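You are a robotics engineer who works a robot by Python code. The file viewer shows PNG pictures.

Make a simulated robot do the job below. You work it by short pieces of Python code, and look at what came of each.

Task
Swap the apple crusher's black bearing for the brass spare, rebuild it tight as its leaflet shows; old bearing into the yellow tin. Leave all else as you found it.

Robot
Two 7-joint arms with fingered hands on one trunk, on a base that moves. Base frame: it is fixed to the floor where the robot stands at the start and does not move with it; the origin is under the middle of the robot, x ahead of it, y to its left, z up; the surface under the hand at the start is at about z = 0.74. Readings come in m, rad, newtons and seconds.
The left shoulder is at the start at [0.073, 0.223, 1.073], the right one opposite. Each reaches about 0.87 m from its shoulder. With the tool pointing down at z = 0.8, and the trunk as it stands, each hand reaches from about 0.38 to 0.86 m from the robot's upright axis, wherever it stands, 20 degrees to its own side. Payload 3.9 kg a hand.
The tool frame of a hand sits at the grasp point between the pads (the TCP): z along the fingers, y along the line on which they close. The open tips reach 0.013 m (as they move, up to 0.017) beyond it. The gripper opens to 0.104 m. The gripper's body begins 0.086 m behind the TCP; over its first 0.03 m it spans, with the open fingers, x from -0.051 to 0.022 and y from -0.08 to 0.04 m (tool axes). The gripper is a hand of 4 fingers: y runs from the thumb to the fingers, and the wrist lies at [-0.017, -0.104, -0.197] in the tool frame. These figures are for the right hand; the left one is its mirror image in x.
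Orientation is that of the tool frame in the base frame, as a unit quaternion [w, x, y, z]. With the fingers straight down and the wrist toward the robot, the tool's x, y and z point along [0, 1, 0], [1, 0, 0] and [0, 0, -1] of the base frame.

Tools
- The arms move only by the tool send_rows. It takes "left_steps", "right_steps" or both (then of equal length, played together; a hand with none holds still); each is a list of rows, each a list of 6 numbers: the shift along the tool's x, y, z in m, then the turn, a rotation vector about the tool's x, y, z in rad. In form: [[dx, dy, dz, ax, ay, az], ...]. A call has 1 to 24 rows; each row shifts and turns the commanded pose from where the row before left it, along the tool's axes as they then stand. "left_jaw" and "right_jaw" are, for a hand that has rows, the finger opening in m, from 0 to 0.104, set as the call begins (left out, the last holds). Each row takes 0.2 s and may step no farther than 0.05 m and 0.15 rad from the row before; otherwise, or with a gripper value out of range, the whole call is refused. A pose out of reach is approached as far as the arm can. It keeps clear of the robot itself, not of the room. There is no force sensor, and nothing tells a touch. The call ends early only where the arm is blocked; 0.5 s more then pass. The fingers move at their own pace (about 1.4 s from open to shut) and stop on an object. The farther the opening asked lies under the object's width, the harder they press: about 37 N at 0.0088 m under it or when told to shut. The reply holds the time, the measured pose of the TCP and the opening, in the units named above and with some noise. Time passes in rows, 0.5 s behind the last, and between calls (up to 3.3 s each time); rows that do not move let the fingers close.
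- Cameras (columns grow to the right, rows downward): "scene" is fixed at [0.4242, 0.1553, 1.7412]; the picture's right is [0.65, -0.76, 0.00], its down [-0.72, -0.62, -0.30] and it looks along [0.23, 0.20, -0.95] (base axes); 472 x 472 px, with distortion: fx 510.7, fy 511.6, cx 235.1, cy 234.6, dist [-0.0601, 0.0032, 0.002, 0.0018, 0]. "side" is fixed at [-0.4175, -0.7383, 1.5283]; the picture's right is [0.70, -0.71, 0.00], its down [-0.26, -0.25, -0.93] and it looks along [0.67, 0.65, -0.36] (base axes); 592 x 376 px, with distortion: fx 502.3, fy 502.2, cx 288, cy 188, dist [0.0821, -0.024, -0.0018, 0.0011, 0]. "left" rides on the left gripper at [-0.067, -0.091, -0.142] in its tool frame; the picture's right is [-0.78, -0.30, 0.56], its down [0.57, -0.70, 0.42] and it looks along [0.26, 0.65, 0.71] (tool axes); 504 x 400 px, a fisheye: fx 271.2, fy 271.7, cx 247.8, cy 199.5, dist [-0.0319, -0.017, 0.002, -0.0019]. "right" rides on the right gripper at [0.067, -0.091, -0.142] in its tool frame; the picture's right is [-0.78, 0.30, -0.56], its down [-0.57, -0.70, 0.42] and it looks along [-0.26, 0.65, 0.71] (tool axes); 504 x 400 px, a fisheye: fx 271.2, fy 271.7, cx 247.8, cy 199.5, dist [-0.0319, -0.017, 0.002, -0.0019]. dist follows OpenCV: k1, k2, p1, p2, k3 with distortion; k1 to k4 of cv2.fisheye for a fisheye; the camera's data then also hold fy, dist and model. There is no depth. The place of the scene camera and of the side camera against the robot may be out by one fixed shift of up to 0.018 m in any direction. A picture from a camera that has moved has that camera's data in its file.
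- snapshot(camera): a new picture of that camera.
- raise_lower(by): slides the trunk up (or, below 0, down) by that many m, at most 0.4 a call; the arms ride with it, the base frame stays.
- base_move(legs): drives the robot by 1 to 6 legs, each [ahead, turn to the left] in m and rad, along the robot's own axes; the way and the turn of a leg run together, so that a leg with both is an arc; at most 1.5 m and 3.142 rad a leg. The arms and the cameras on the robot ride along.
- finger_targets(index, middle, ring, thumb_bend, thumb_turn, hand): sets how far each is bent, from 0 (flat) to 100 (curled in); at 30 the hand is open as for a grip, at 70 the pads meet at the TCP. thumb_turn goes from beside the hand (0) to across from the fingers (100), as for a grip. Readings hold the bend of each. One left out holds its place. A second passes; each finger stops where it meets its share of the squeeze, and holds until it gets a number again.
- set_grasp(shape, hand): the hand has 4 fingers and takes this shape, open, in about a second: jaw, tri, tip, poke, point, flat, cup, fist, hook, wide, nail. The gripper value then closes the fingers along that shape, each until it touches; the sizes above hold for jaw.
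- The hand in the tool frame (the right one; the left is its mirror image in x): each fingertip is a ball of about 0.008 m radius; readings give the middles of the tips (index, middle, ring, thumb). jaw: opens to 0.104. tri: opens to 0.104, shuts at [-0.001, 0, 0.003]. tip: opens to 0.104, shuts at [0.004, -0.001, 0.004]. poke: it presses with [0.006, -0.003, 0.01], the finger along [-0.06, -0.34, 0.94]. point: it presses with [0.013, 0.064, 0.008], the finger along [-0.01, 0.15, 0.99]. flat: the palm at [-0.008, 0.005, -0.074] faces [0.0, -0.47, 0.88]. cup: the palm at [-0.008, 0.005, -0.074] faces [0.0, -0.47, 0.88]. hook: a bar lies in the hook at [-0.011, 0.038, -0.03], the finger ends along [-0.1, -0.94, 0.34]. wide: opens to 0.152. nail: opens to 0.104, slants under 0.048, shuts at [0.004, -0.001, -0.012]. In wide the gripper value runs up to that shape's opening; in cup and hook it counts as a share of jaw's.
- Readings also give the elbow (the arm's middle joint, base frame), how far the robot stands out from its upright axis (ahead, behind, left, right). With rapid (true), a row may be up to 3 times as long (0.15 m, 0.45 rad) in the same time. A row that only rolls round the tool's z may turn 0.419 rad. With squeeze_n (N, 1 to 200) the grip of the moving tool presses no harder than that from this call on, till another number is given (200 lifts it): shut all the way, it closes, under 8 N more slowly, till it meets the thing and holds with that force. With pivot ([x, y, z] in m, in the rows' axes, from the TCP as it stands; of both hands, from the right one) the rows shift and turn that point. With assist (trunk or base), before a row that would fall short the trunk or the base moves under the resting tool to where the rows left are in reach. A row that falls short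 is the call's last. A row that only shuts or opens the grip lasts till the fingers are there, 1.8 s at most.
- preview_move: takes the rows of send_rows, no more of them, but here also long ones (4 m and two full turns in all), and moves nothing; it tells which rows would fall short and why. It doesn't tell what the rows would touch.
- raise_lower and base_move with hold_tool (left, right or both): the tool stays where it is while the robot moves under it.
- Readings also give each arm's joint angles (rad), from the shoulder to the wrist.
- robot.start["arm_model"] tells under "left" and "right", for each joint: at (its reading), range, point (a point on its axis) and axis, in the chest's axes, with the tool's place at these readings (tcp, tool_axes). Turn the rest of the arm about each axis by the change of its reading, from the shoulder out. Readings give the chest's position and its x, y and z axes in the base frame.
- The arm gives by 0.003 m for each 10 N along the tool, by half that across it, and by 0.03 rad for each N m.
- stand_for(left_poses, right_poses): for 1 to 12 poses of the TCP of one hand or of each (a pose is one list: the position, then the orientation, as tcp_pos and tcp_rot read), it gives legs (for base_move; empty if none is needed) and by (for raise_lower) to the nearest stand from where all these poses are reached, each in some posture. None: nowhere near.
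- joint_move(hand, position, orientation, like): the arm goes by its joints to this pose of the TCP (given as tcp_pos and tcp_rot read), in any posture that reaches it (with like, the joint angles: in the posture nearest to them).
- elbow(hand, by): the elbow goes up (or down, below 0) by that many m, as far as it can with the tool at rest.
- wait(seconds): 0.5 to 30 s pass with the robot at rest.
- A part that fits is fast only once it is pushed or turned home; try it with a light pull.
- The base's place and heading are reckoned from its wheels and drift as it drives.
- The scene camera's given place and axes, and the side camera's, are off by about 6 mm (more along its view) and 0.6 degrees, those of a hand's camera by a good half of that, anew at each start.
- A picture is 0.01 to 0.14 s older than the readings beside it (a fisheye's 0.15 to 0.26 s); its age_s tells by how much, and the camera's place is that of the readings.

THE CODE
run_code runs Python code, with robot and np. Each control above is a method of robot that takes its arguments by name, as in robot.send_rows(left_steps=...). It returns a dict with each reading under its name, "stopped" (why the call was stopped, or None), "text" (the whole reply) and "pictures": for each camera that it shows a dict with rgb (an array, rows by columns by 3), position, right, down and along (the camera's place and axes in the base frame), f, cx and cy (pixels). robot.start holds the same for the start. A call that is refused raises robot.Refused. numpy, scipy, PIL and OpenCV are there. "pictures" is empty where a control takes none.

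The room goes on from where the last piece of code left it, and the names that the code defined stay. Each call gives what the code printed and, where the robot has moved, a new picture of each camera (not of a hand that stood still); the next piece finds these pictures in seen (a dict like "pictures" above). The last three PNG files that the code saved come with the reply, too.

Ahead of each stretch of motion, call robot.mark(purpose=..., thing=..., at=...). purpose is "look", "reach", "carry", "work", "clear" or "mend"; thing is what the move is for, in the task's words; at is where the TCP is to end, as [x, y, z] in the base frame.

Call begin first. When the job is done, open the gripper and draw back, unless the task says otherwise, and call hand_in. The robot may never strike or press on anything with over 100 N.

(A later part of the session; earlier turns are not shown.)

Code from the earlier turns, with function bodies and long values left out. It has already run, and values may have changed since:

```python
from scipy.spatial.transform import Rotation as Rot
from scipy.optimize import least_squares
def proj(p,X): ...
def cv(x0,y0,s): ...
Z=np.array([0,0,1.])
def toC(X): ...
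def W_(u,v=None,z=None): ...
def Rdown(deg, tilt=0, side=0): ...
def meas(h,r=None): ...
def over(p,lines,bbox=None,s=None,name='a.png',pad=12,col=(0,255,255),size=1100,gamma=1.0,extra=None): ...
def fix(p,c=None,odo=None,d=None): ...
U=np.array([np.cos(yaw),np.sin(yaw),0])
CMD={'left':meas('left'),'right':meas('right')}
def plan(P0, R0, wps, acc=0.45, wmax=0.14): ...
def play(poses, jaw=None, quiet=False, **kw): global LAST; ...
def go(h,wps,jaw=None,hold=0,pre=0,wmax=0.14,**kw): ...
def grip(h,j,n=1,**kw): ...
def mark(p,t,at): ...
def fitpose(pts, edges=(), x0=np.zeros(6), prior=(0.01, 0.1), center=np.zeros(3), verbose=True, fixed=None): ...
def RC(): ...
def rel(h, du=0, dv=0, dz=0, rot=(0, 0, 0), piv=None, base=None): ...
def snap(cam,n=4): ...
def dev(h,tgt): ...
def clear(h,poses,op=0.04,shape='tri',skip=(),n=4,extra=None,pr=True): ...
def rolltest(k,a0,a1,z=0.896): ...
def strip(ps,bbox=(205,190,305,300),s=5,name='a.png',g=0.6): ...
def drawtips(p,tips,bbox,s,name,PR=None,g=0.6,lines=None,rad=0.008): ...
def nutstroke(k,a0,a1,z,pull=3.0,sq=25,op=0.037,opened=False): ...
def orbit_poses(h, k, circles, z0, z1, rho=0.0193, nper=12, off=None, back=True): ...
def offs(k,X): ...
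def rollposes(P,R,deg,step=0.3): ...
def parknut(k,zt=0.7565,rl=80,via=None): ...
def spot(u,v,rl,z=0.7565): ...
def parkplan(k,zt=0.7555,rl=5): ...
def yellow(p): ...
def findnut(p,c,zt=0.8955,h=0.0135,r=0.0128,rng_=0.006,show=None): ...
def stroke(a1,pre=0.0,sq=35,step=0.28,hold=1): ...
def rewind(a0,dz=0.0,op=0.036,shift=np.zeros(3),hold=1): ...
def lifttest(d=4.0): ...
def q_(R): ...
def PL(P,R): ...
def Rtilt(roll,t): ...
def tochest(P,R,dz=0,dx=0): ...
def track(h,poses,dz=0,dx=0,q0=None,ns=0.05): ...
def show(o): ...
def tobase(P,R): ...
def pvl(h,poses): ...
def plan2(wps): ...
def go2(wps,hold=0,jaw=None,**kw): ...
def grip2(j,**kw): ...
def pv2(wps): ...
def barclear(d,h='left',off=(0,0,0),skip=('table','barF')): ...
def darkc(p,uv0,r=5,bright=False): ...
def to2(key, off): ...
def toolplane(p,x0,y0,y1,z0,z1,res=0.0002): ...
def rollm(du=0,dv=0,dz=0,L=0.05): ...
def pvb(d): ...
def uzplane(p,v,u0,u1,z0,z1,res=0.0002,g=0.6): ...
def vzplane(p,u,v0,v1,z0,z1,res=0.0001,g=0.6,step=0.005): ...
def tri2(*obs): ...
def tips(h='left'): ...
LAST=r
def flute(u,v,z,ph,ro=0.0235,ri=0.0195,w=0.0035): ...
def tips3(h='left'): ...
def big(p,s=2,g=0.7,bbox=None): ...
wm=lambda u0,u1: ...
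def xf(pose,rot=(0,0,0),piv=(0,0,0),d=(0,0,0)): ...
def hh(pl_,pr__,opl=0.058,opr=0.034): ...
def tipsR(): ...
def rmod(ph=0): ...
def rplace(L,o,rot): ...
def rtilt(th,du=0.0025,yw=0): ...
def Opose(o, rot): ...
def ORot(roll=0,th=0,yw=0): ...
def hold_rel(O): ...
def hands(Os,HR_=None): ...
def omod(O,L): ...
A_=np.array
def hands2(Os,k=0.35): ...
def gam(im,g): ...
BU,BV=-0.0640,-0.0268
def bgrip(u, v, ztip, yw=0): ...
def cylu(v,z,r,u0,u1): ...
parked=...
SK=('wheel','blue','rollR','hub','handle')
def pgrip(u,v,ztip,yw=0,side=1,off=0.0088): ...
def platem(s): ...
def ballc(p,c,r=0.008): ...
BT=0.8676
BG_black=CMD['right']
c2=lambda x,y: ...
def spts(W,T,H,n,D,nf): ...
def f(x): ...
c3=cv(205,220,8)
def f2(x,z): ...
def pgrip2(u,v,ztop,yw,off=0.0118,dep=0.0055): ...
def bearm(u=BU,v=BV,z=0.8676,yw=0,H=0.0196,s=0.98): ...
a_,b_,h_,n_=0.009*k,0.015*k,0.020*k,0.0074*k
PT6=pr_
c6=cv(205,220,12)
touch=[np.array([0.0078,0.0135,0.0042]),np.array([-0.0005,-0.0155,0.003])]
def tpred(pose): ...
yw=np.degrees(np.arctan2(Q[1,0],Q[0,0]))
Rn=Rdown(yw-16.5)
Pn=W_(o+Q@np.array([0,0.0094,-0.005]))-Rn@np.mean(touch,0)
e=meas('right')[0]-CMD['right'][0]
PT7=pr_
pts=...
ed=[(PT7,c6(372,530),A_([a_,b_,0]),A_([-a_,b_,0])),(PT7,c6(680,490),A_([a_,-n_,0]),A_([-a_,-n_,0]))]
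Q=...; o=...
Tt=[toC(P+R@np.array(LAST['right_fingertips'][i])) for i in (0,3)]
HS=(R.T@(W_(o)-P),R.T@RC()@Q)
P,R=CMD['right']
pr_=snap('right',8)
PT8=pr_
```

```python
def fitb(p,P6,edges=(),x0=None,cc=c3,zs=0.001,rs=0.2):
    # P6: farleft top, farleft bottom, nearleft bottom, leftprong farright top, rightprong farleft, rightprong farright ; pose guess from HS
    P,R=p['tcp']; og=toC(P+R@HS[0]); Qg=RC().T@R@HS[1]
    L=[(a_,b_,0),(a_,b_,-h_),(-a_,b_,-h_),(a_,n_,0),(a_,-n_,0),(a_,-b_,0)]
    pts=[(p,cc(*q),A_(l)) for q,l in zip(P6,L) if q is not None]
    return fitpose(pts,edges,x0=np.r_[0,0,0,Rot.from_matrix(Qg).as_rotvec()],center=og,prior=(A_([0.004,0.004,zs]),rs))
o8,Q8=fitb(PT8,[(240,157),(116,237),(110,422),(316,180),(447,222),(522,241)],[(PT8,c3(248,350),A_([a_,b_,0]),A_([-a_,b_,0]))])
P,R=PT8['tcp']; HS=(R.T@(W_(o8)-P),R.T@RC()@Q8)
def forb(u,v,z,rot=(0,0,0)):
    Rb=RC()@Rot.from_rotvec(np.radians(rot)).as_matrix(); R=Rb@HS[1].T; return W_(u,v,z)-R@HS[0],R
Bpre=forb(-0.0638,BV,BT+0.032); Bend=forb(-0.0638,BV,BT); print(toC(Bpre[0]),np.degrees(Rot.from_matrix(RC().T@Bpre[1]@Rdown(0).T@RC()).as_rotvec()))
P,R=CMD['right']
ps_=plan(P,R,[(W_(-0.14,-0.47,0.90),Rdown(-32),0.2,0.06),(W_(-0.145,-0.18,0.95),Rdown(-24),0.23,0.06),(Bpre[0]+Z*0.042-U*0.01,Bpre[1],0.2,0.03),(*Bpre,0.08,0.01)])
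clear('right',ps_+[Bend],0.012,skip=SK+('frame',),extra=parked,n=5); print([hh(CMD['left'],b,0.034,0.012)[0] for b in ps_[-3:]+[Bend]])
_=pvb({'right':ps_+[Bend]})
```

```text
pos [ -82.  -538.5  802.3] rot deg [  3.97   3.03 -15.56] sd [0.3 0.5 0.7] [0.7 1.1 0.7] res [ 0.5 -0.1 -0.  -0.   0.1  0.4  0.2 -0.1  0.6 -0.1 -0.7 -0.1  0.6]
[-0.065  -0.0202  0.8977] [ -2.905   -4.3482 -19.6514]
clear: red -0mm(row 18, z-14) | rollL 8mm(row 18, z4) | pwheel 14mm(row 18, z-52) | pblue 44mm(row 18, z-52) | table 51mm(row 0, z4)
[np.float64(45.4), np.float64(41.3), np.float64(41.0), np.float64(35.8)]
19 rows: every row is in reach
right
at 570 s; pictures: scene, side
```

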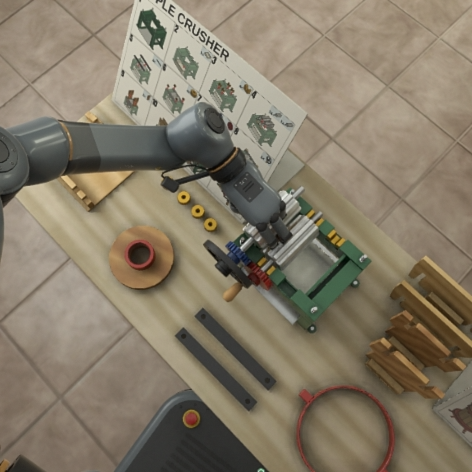

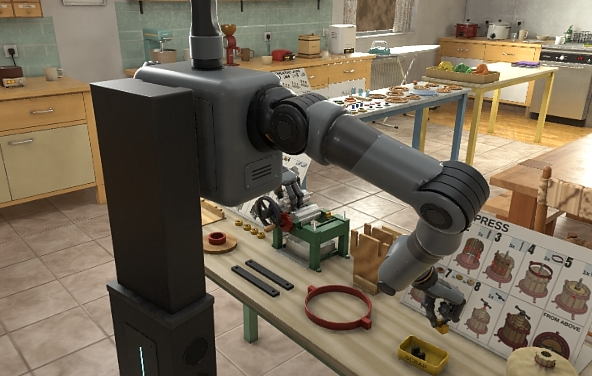

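```python
r=play({'right':ps_+ps_[-1:]*2})
tipsR()
pr_=snap('right',8); PT9=pr_; pl=snap('left',8); PL9=pl; pd=snap('side',8)
P,R=meas('right'); og=toC(P+R@HS[0]); Qg=RC().T@R@HS[1]
_=over(pr_,bearm(*og,Qg),name='b.png',gamma=0.5,bbox=(165,205,295,315),s=8,extra=platem(-1)); _=over(pl,bearm(*og,Qg),name='a.png',gamma=0.5,bbox=(235,115,325,205),s=11,extra=platem(-1))
strip([PT8,PT9],(205,220,285,300),8,'c.png',0.5)
```

```text
right t=573.9 C=[-66.5 -20.6 896.8] roll=-19.4 err mm=[-1.4 -0.4 -0.9] deg=[-0.1  0.1  0.2] open=0.0138 q=[ 0.57  0.01 -1.24  1.43 -0.16 -1.8   1.78] 
R err [-1.4 -0.4 -0.9] open 0.0138 [array([-52.8, -17.1, 892.8]), array([-80.4, -14.8, 894.3])]
b.png right cv(165,205,8)
a.png left cv(235,115,11)
at 574 s; pictures: scene, right, side, b.png, a.png, c.png
```

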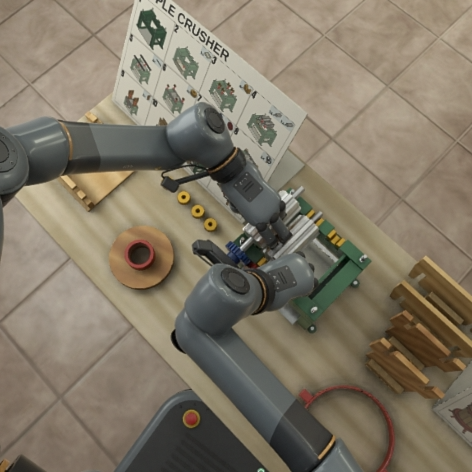

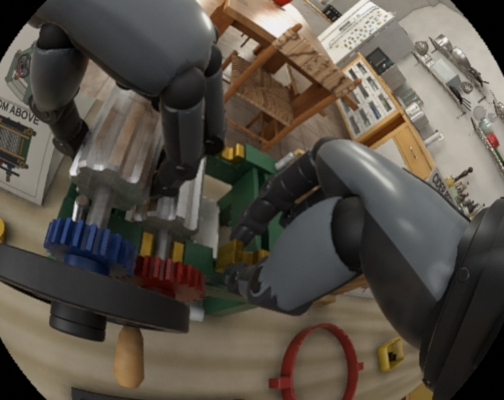

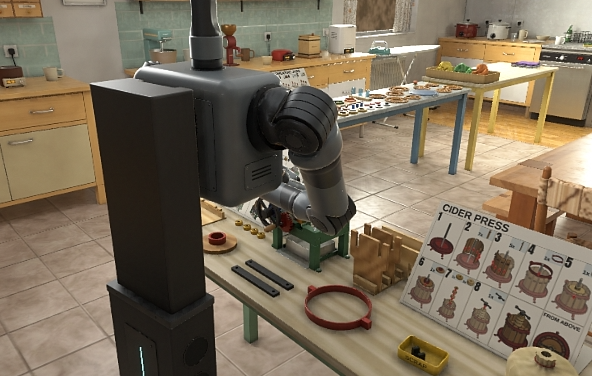

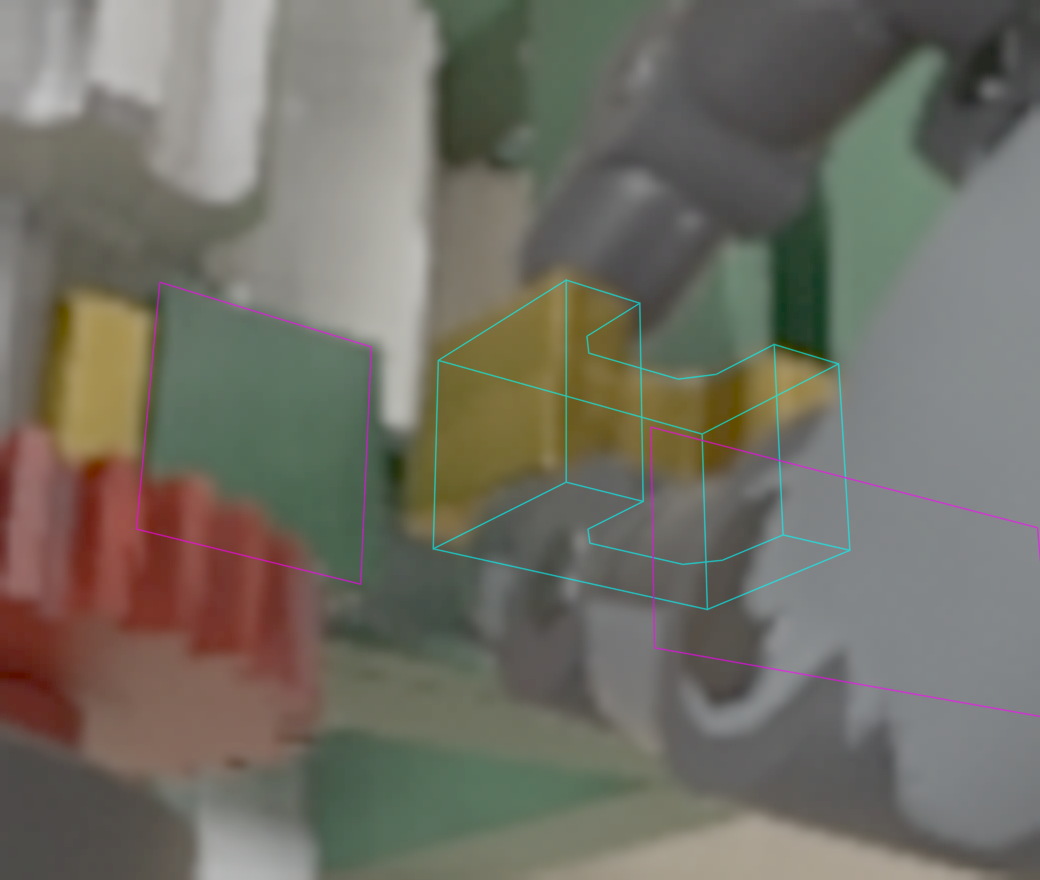

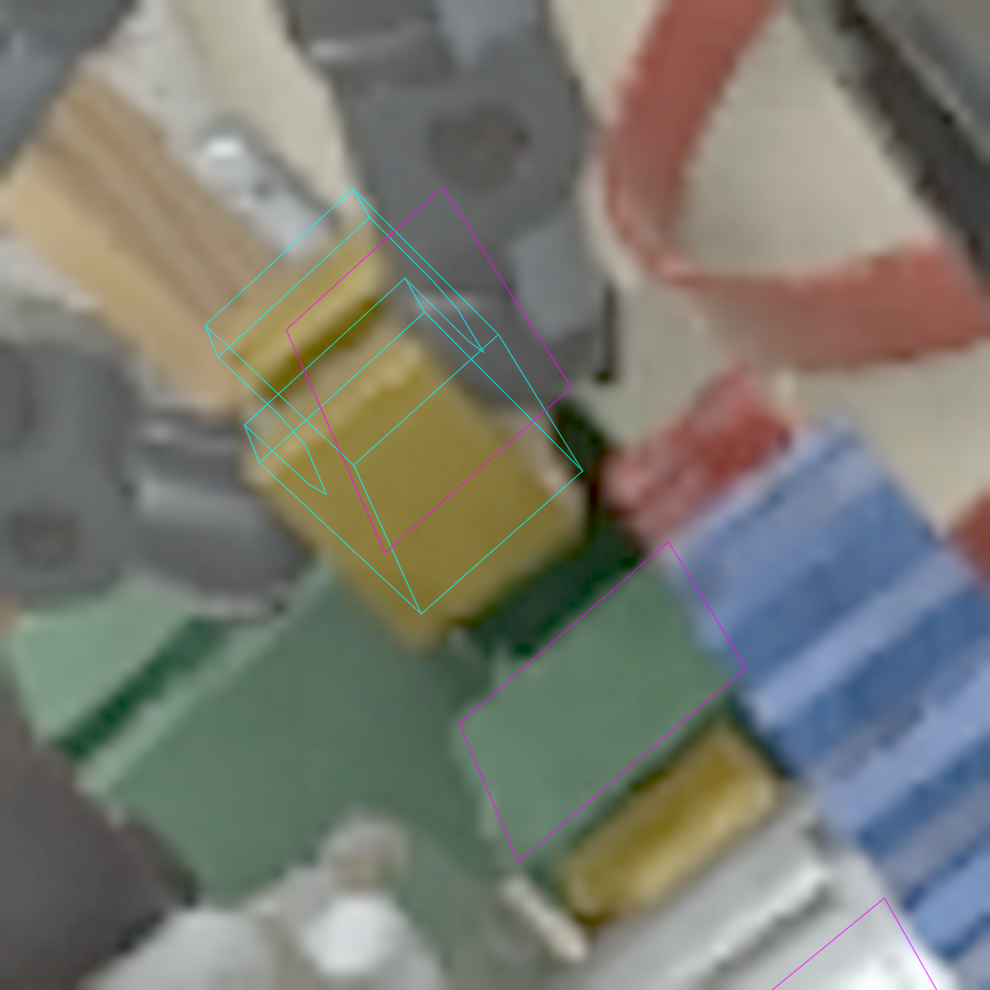

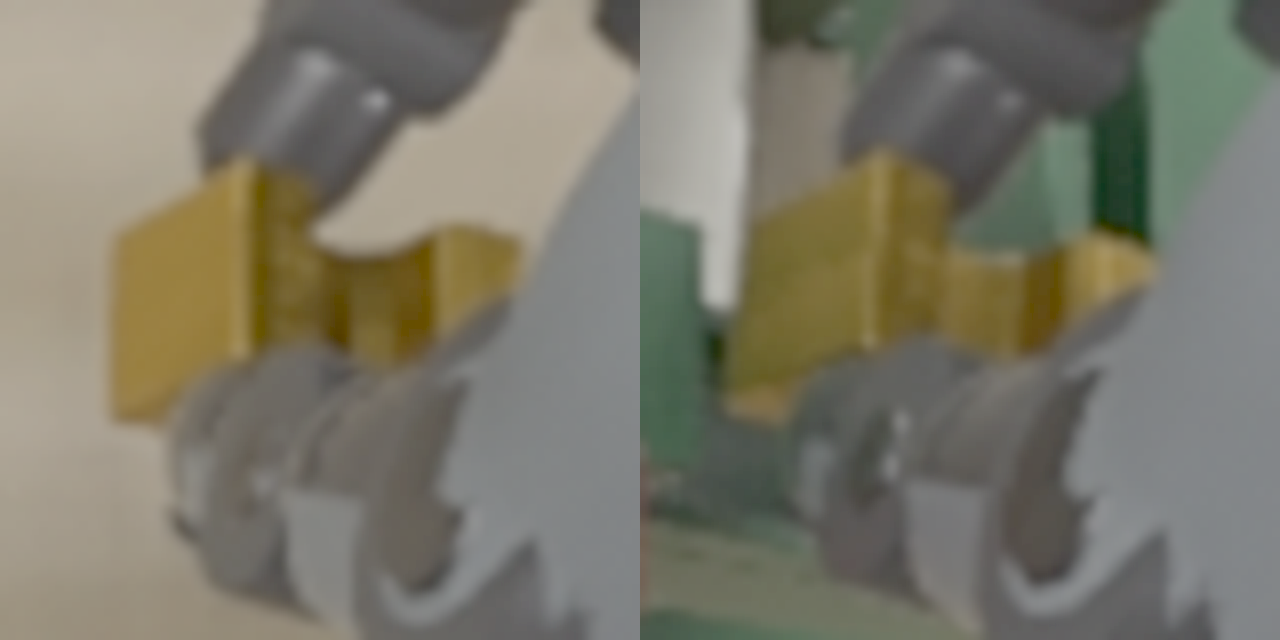

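```python
cr=cv(165,205,8); cl=cv(235,115,11); dr=A_([-0.7,0])
pts=[(PT9,cr(562,268)+dr,A_([a_,b_,0])),(PT9,cr(420,345)+dr,A_([a_,b_,-h_])),(PT9,cr(403,528)+dr,A_([-a_,b_,-h_])),(PT9,cr(632,298)+dr,A_([a_,n_,0])),(PT9,cr(775,347)+dr,A_([a_,-n_,0])),(PT9,cr(842,378)+dr,A_([a_,-b_,0])),
     (PL9,cl(250,472),A_([a_,b_,0])),(PL9,cl(414,334),A_([-a_,b_,0])),(PL9,cl(412,652),A_([a_,b_,-h_])),(PL9,cl(587,525),A_([-a_,b_,-h_]))]
ed=[(PT9,cr(548,462)+dr,A_([a_,b_,0]),A_([-a_,b_,0])),(PL9,cl(310,315),A_([a_,-n_,0]),A_([-a_,-n_,0]))]
o9,Q9=fitpose(pts,ed,center=og,prior=(0.005,0.3))
_=over(PT9,bearm(*o9,Q9),name='b.png',gamma=0.5,bbox=(165,205,295,315),s=8,extra=platem(-1)); _=over(PL9,bearm(*o9,Q9),name='a.png',gamma=0.5,bbox=(235,115,325,205),s=11,extra=platem(-1))
print(((o9+A_([[a_,b_,-h_],[-a_,b_,-h_],[a_,-b_,-h_],[-a_,-b_,-h_]])@Q9.T)*1000).round(1))
```

```text
pos [-64.9 -26.3 897.1] rot deg [ 2.09 -1.9  -3.82] sd [0.2 0.3 0.3] [0.6 0.7 0.6] res [ 0.2 -0.   1.3 -0.7  0.7 -0.5  0.4 -0.  -1.3  0.6 -1.8 -0.1  0.3  0.8  1.1  0.7 -0.1 -1.  -0.6 -1.4  0.2 -0.7]
b.png right cv(165,205,8)
a.png left cv(235,115,11)
[[-54.4 -11.6 878.4]
 [-72.  -10.4 877.8]
 [-56.4 -40.9 877.3]
 [-74.  -39.7 876.7]]
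at 574 s; pictures: b.png, a.png
```

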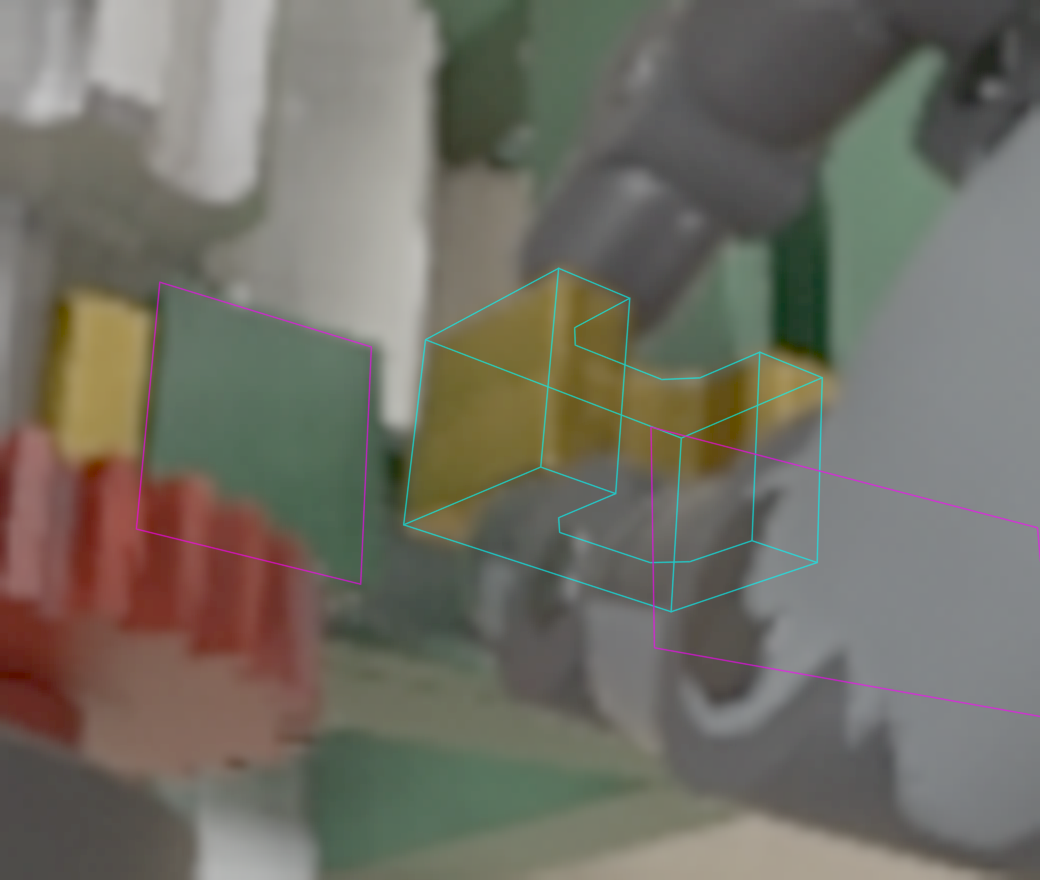

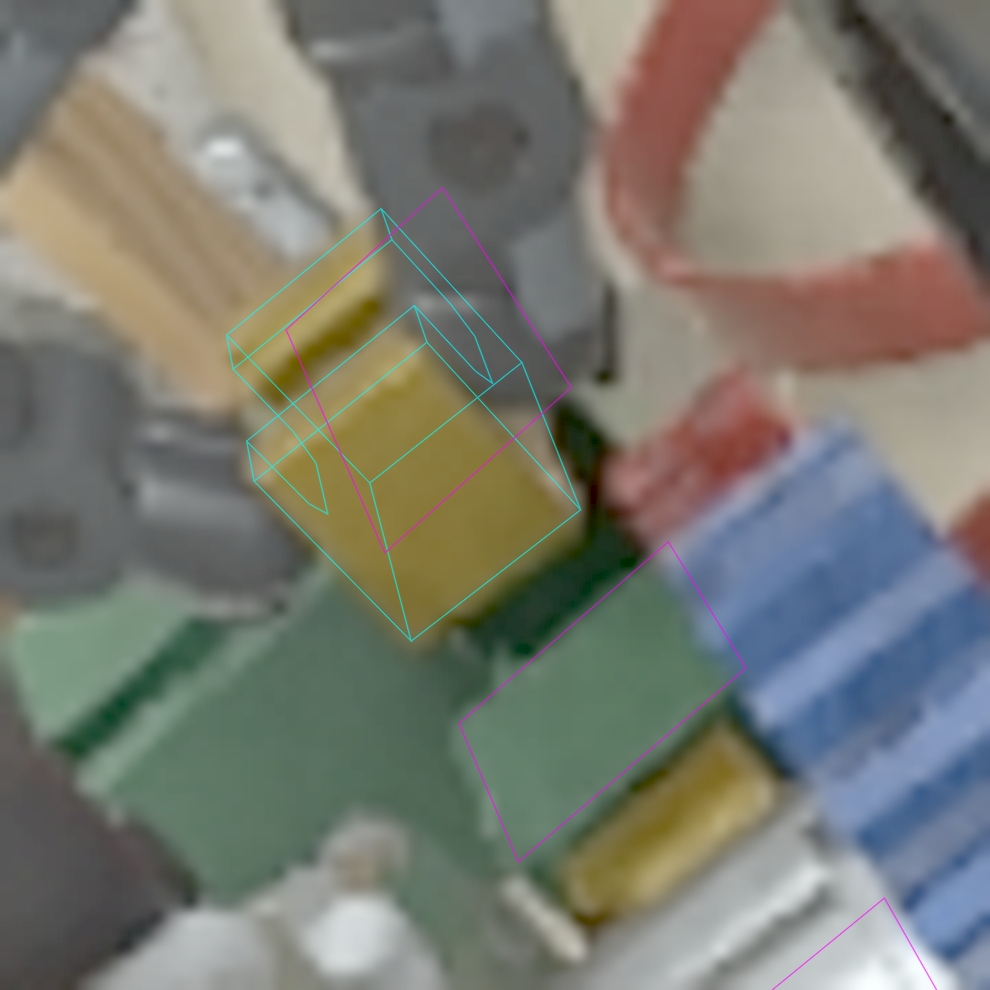

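```python
def fitscaled(pts,ed,x0,sp=0.05):
    fx={id(p[0]):fix(p[0]) for p in list(pts)+list(ed)}
    def tf(x,l): return W_(x[:3]+Rot.from_rotvec(x[3:6]).apply(np.array(l)*x[6:9]))
    def f(x):
        res=[]
        for p,uv,l in pts: res+=list(proj(fx[id(p)],tf(x,l))[0]-uv)
        for p,uv,la,lb in ed:
            q=proj(fx[id(p)],tf(x,np.linspace(la,lb,41))); d=np.linalg.norm(q-uv,axis=1); i=min(max(d.argmin(),1),39); t=q[i+1]-q[i-1]; t/=np.linalg.norm(t); e=uv-q[i]; res.append(e[0]*t[1]-e[1]*t[0])
        return np.r_[np.array(res)/0.4,(x[6:9]-1.02)/sp]
    s=least_squares(f,np.r_[x0,1,1,1],x_scale=0.01); sd=np.sqrt(np.diag(np.linalg.inv(s.jac.T@s.jac)))
    print((s.x[:3]*1000).round(1),np.degrees(s.x[3:6]).round(1),s.x[6:].round(3),'sd',(sd[:3]*1000).round(1),np.degrees(sd[3:6]).round(1),(s.fun*0.4).round(1))
    return s.x[:3],Rot.from_rotvec(s.x[3:6]).as_matrix(),s.x[6:]
o9,Q9,sc=fitscaled(pts,ed,np.r_[o9,0,0,0])
print(((o9+(A_([[a_,b_,-h_],[-a_,b_,-h_],[a_,-b_,-h_],[-a_,-b_,-h_]])*sc)@Q9.T)*1000).round(1), A_([2*a_,2*b_,h_])*sc)
```

```text
[-64.5 -27.2 897.1] [ 3.  -2.1 -2.2] [0.985 1.062 1.062] sd [0.2 0.4 0.3] [0.7 0.6 0.7] [ 0.2 -0.1 -0.1 -0.5 -0.2 -0.4  0.7 -0.1 -0.2  0.5 -0.5 -0.3  0.3  0.6  0.8  0.5  0.7 -0.1 -0.1 -0.5 -0.3 -1.  -0.3  0.3  0.3]
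[[-54.5 -10.9 877.5]
 [-71.8 -10.2 876.8]
 [-55.6 -42.1 875.8]
 [-73.  -41.4 875.1]] [0.0174 0.0312 0.0208]
at 574 s; pictures: none, as the robot has not moved
```

```python
Bc=rel('right',0,-0.7,0,(-3,1.3,3),piv=(-0.0637,-0.0262,0.8763))
r=go('right',[(Bc[0]-Z*0.002,Bc[1],0.02,0.001),(Bc[0]-Z*0.014,Bc[1],0.016)],wmax=0.05,hold=1)
tipsR()
pr_=snap('right',8); PT10=pr_; pl=snap('left',8); PL10=pl
Mb=bearm(-0.0637,-0.0269,0.8971-0.014,s=1.02)
_=over(pr_,Mb,name='b.png',gamma=0.5,bbox=(165,205,295,315),s=8,extra=platem(-1)); _=over(pl,Mb,name='a.png',gamma=0.5,bbox=(235,115,325,205),s=11,extra=platem(-1))
strip([PT9,PT10],(205,220,285,300),8,'c.png',0.5)
```

```text
right t=575.3 C=[-65.4 -20.  882.6] roll=-16.3 err mm=[-0.5 -0.2 -0.8] deg=[ 0.1 -0.   0. ] open=0.0136 q=[ 0.59  0.   -1.26  1.38 -0.14 -1.77  1.74] 
R err [-0.5 -0.2 -0.8] open 0.0136 [array([-52. , -16.1, 878.2]), array([-79.7, -17.8, 879.8])]
b.png right cv(165,205,8)
a.png left cv(235,115,11)
at 575 s; pictures: scene, right, side, b.png, a.png, c.png
```

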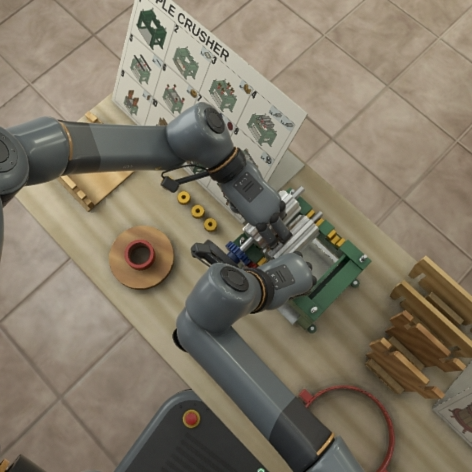

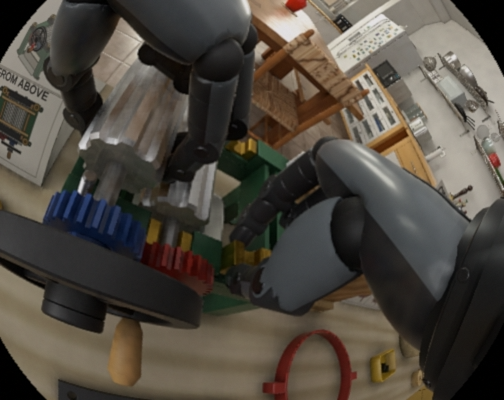

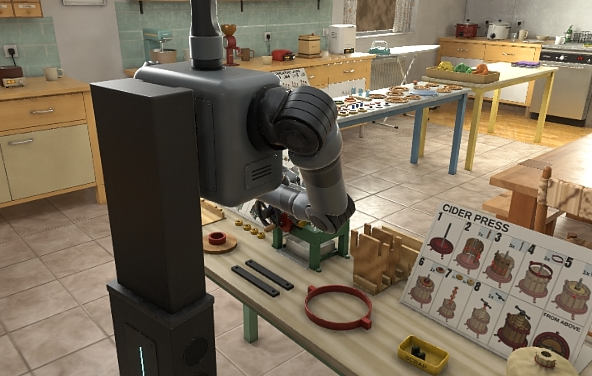

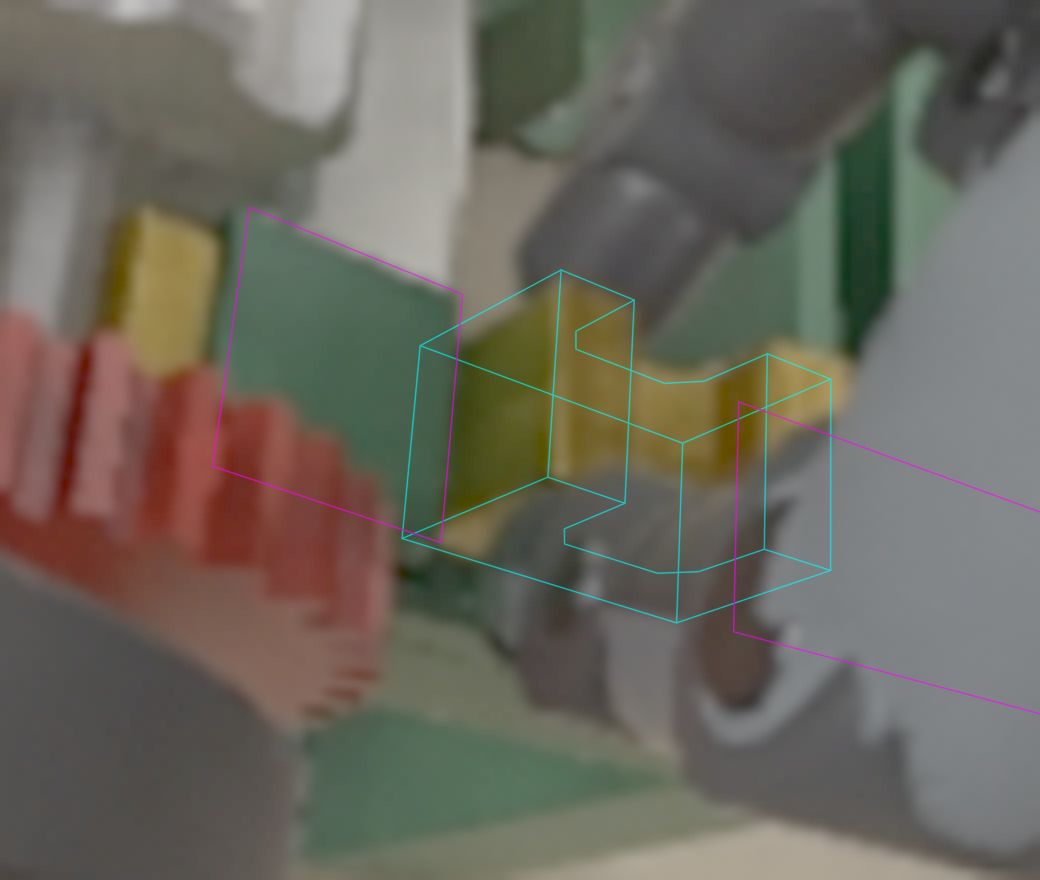

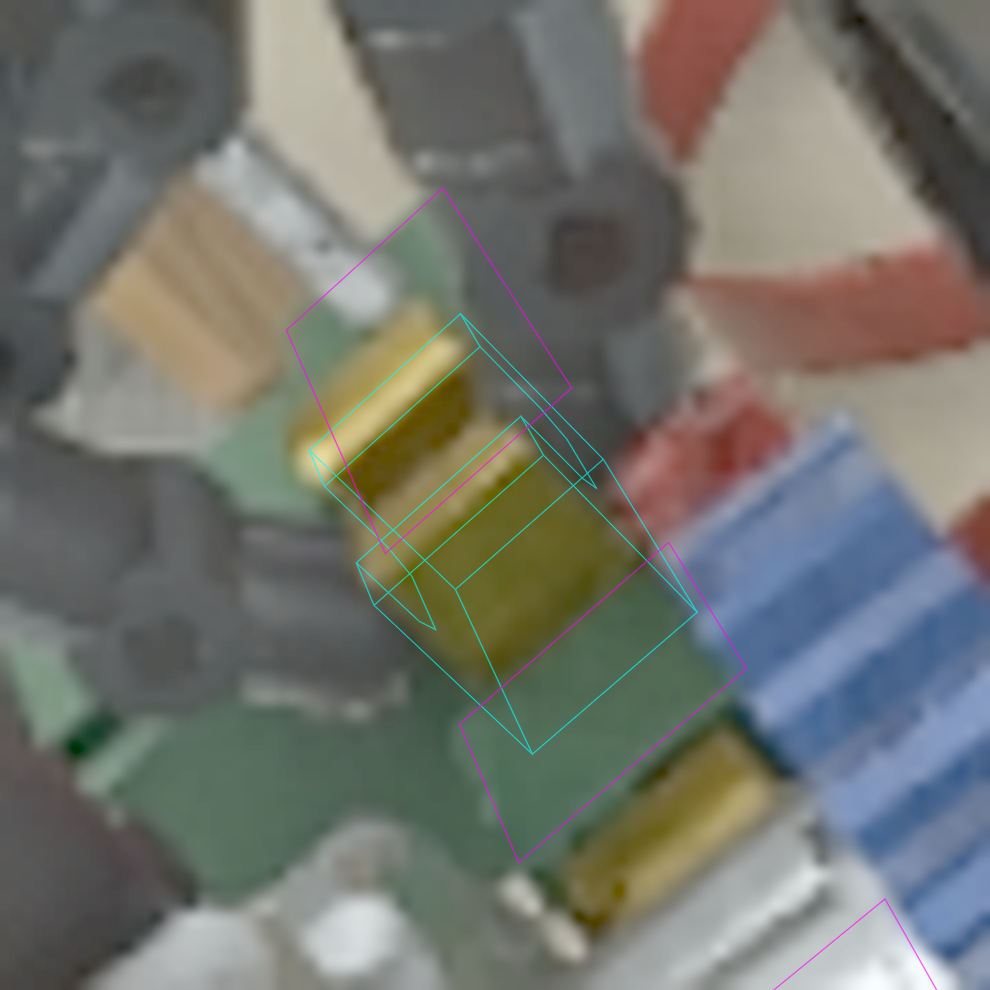

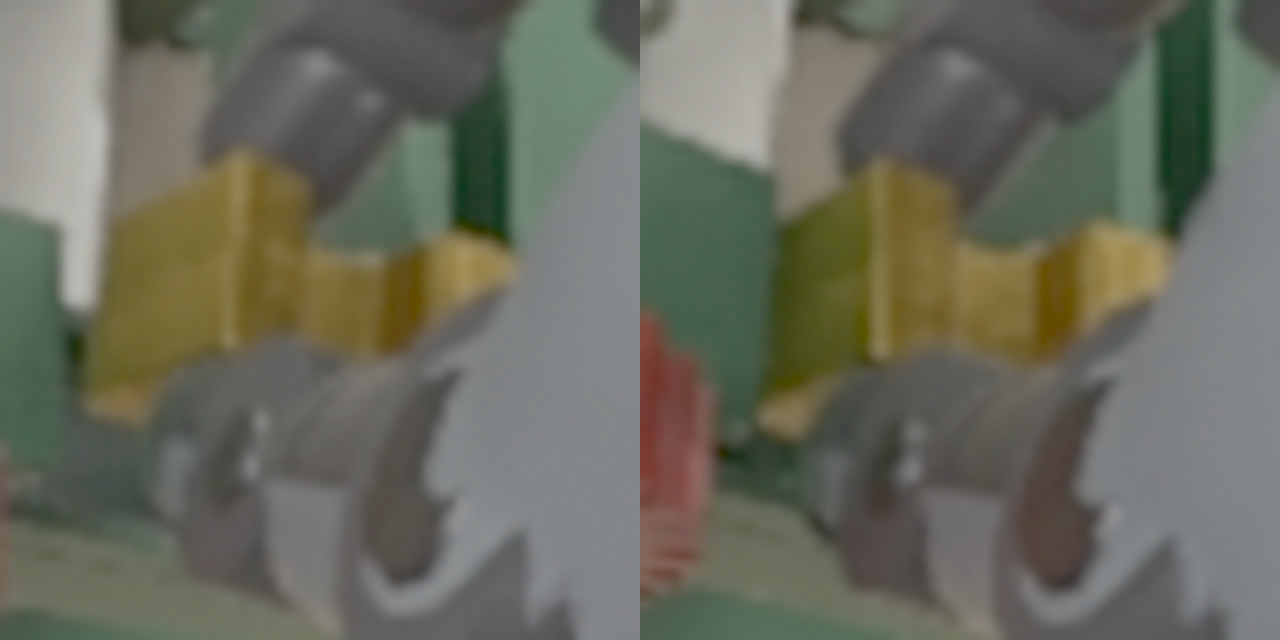

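```python
r=go('right',[(*rel('right',-0.5,-0.3,-14.5),0.014)],hold=1)
tipsR()
pr_=snap('right',8); PT11=pr_; pl=snap('left',8); PL11=pl
Mb=bearm(-0.0637,-0.0269,0.8676,s=1.02)
_=over(pr_,Mb,name='b.png',gamma=0.5,bbox=(165,205,295,315),s=8,extra=platem(-1)); _=over(pl,Mb,name='a.png',gamma=0.5,bbox=(235,115,325,205),s=11,extra=platem(-1))
strip([PT10,PT11],(205,220,285,300),8,'c.png',0.5)
```

```text
right t=576.8 C=[-65.5 -21.2 868.7] roll=-16.4 err mm=[-0.1 -1.1 -0.2] deg=[-0.1 -0.2 -0.1] open=0.0142 q=[ 0.58 -0.01 -1.28  1.34 -0.15 -1.74  1.76] 
R err [-0.1 -1.1 -0.2] open 0.0142 [array([-52.1, -17.3, 864.3]), array([-78.9, -17.5, 865.7])]
b.png right cv(165,205,8)
a.png left cv(235,115,11)
at 577 s; pictures: scene, right, side, b.png, a.png, c.png
```

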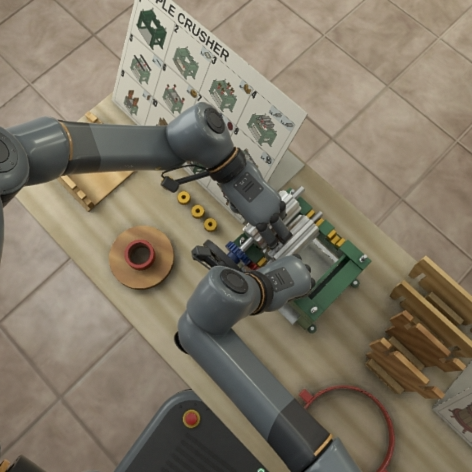

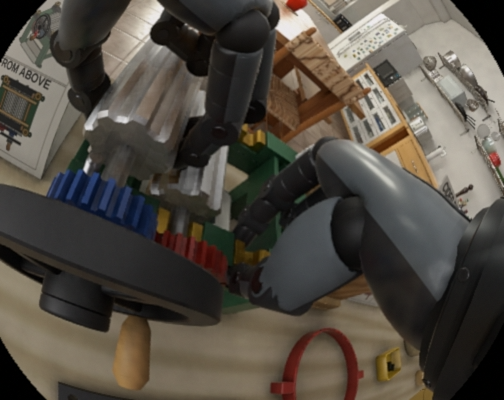

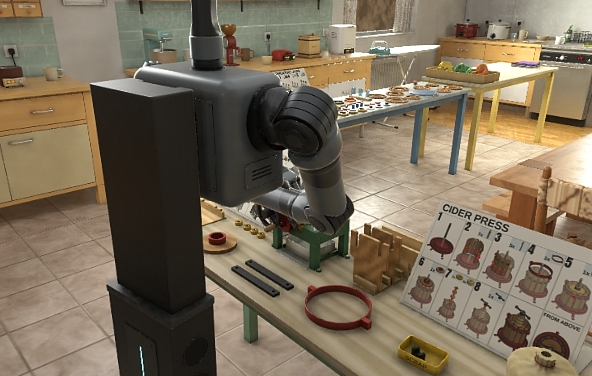

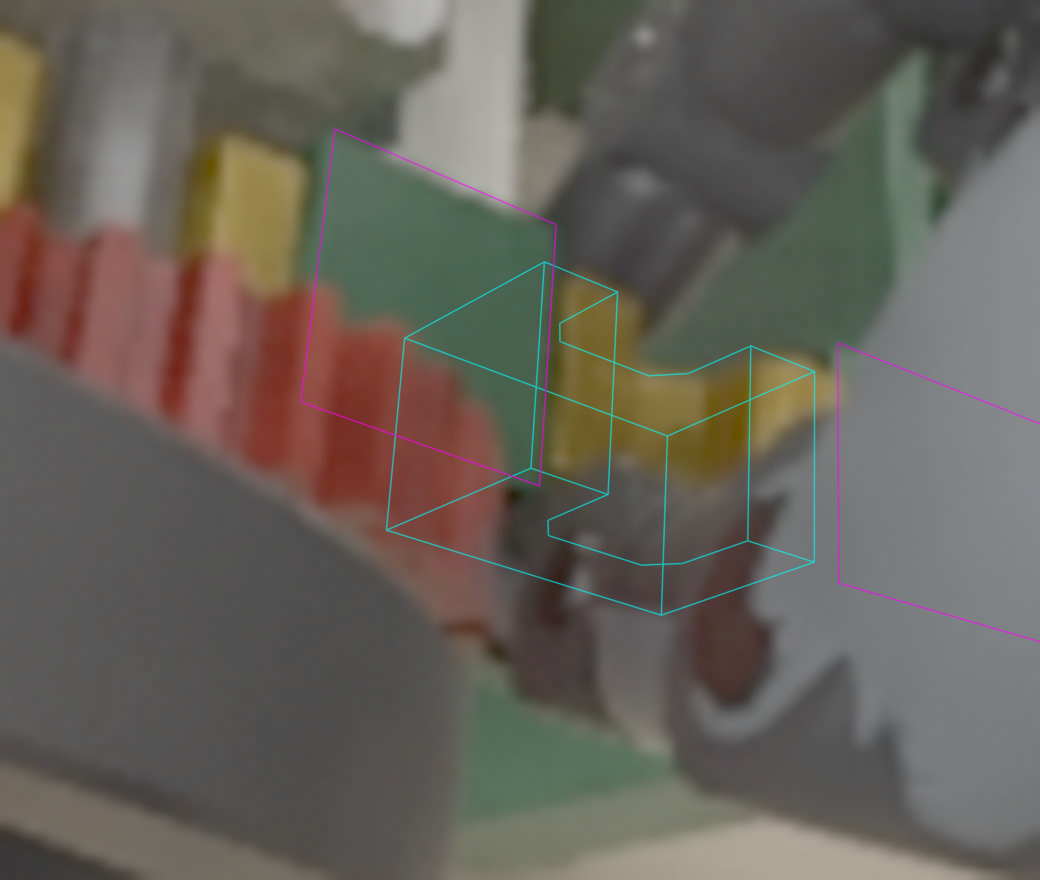

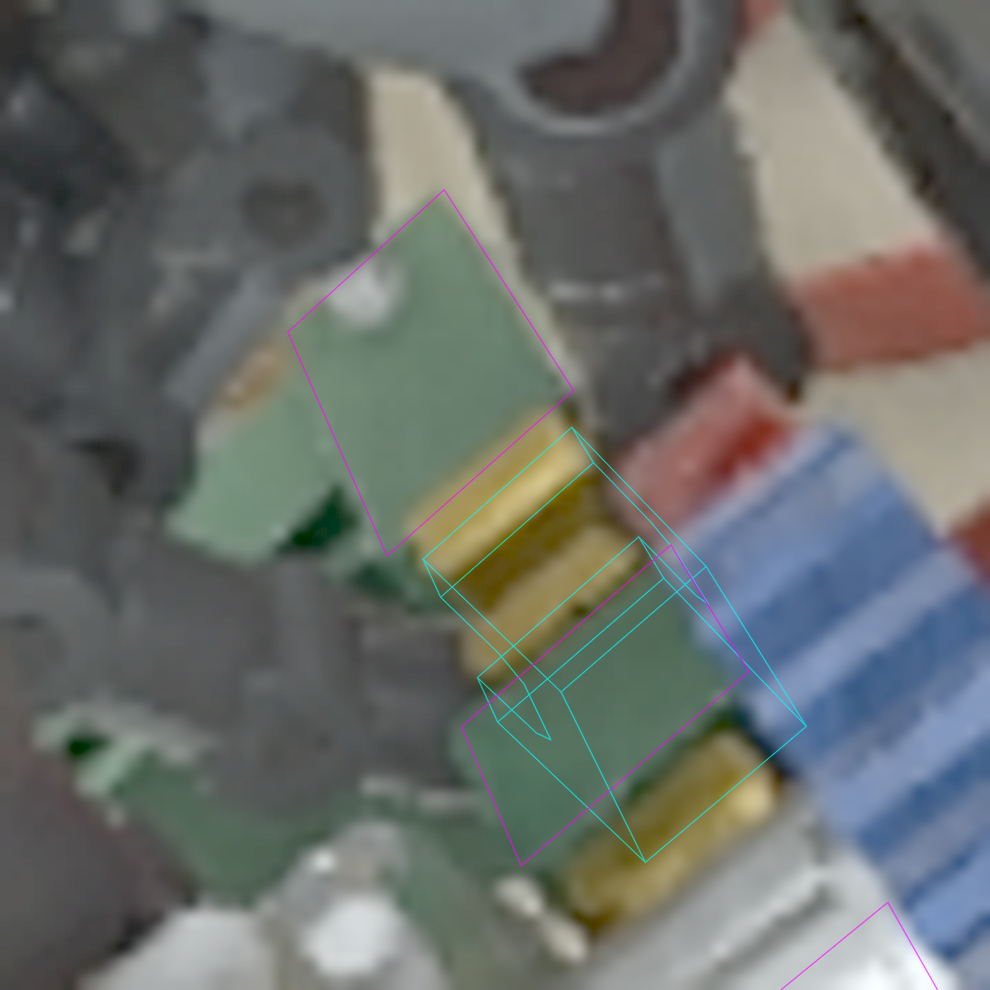

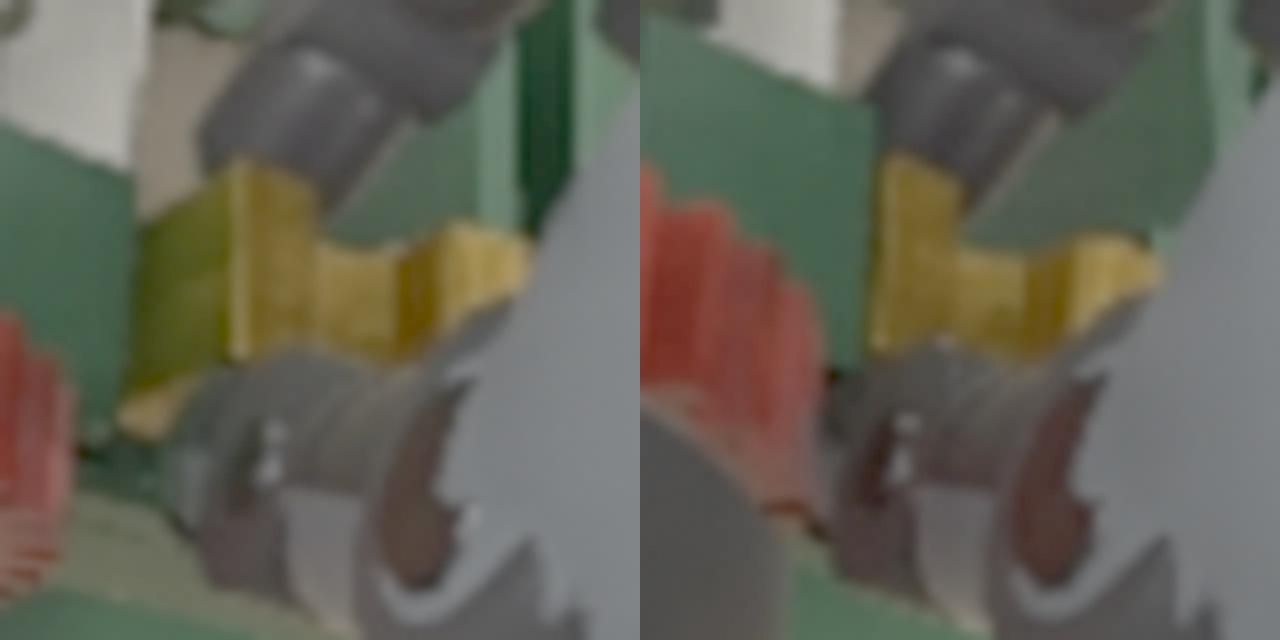

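```python
mark('work','brass spare bearing (push home)',rel('right',0,0,-5)[0])
r=go('right',[(*rel('right',0.3,0,-5),0.010)],hold=1)
tipsR()
pr_=snap('right',8); PT12=pr_; pl=snap('left',8); PL12=pl
_=over(pr_,Mb,name='b.png',gamma=0.5,bbox=(165,205,295,315),s=8,extra=platem(-1)); _=over(pl,Mb,name='a.png',gamma=0.5,bbox=(235,115,325,205),s=11,extra=platem(-1))
strip([PT11,PT12],(205,220,285,300),8,'c.png',0.5)
```

```text
right t=577.7 C=[-64.3 -20.9 866.2] roll=-16.4 err mm=[ 0.8 -0.8  2.3] deg=[ 0.1 -0.2 -0.1] open=0.0143 q=[ 0.58 -0.01 -1.28  1.33 -0.15 -1.73  1.76] 
R err [ 0.8 -0.8  2.3] open 0.0143 [array([-49.7, -17.5, 863.6]), array([-77.7, -17.2, 863.2])]
b.png right cv(165,205,8)
a.png left cv(235,115,11)
at 578 s; pictures: scene, side, b.png, a.png, c.png
```

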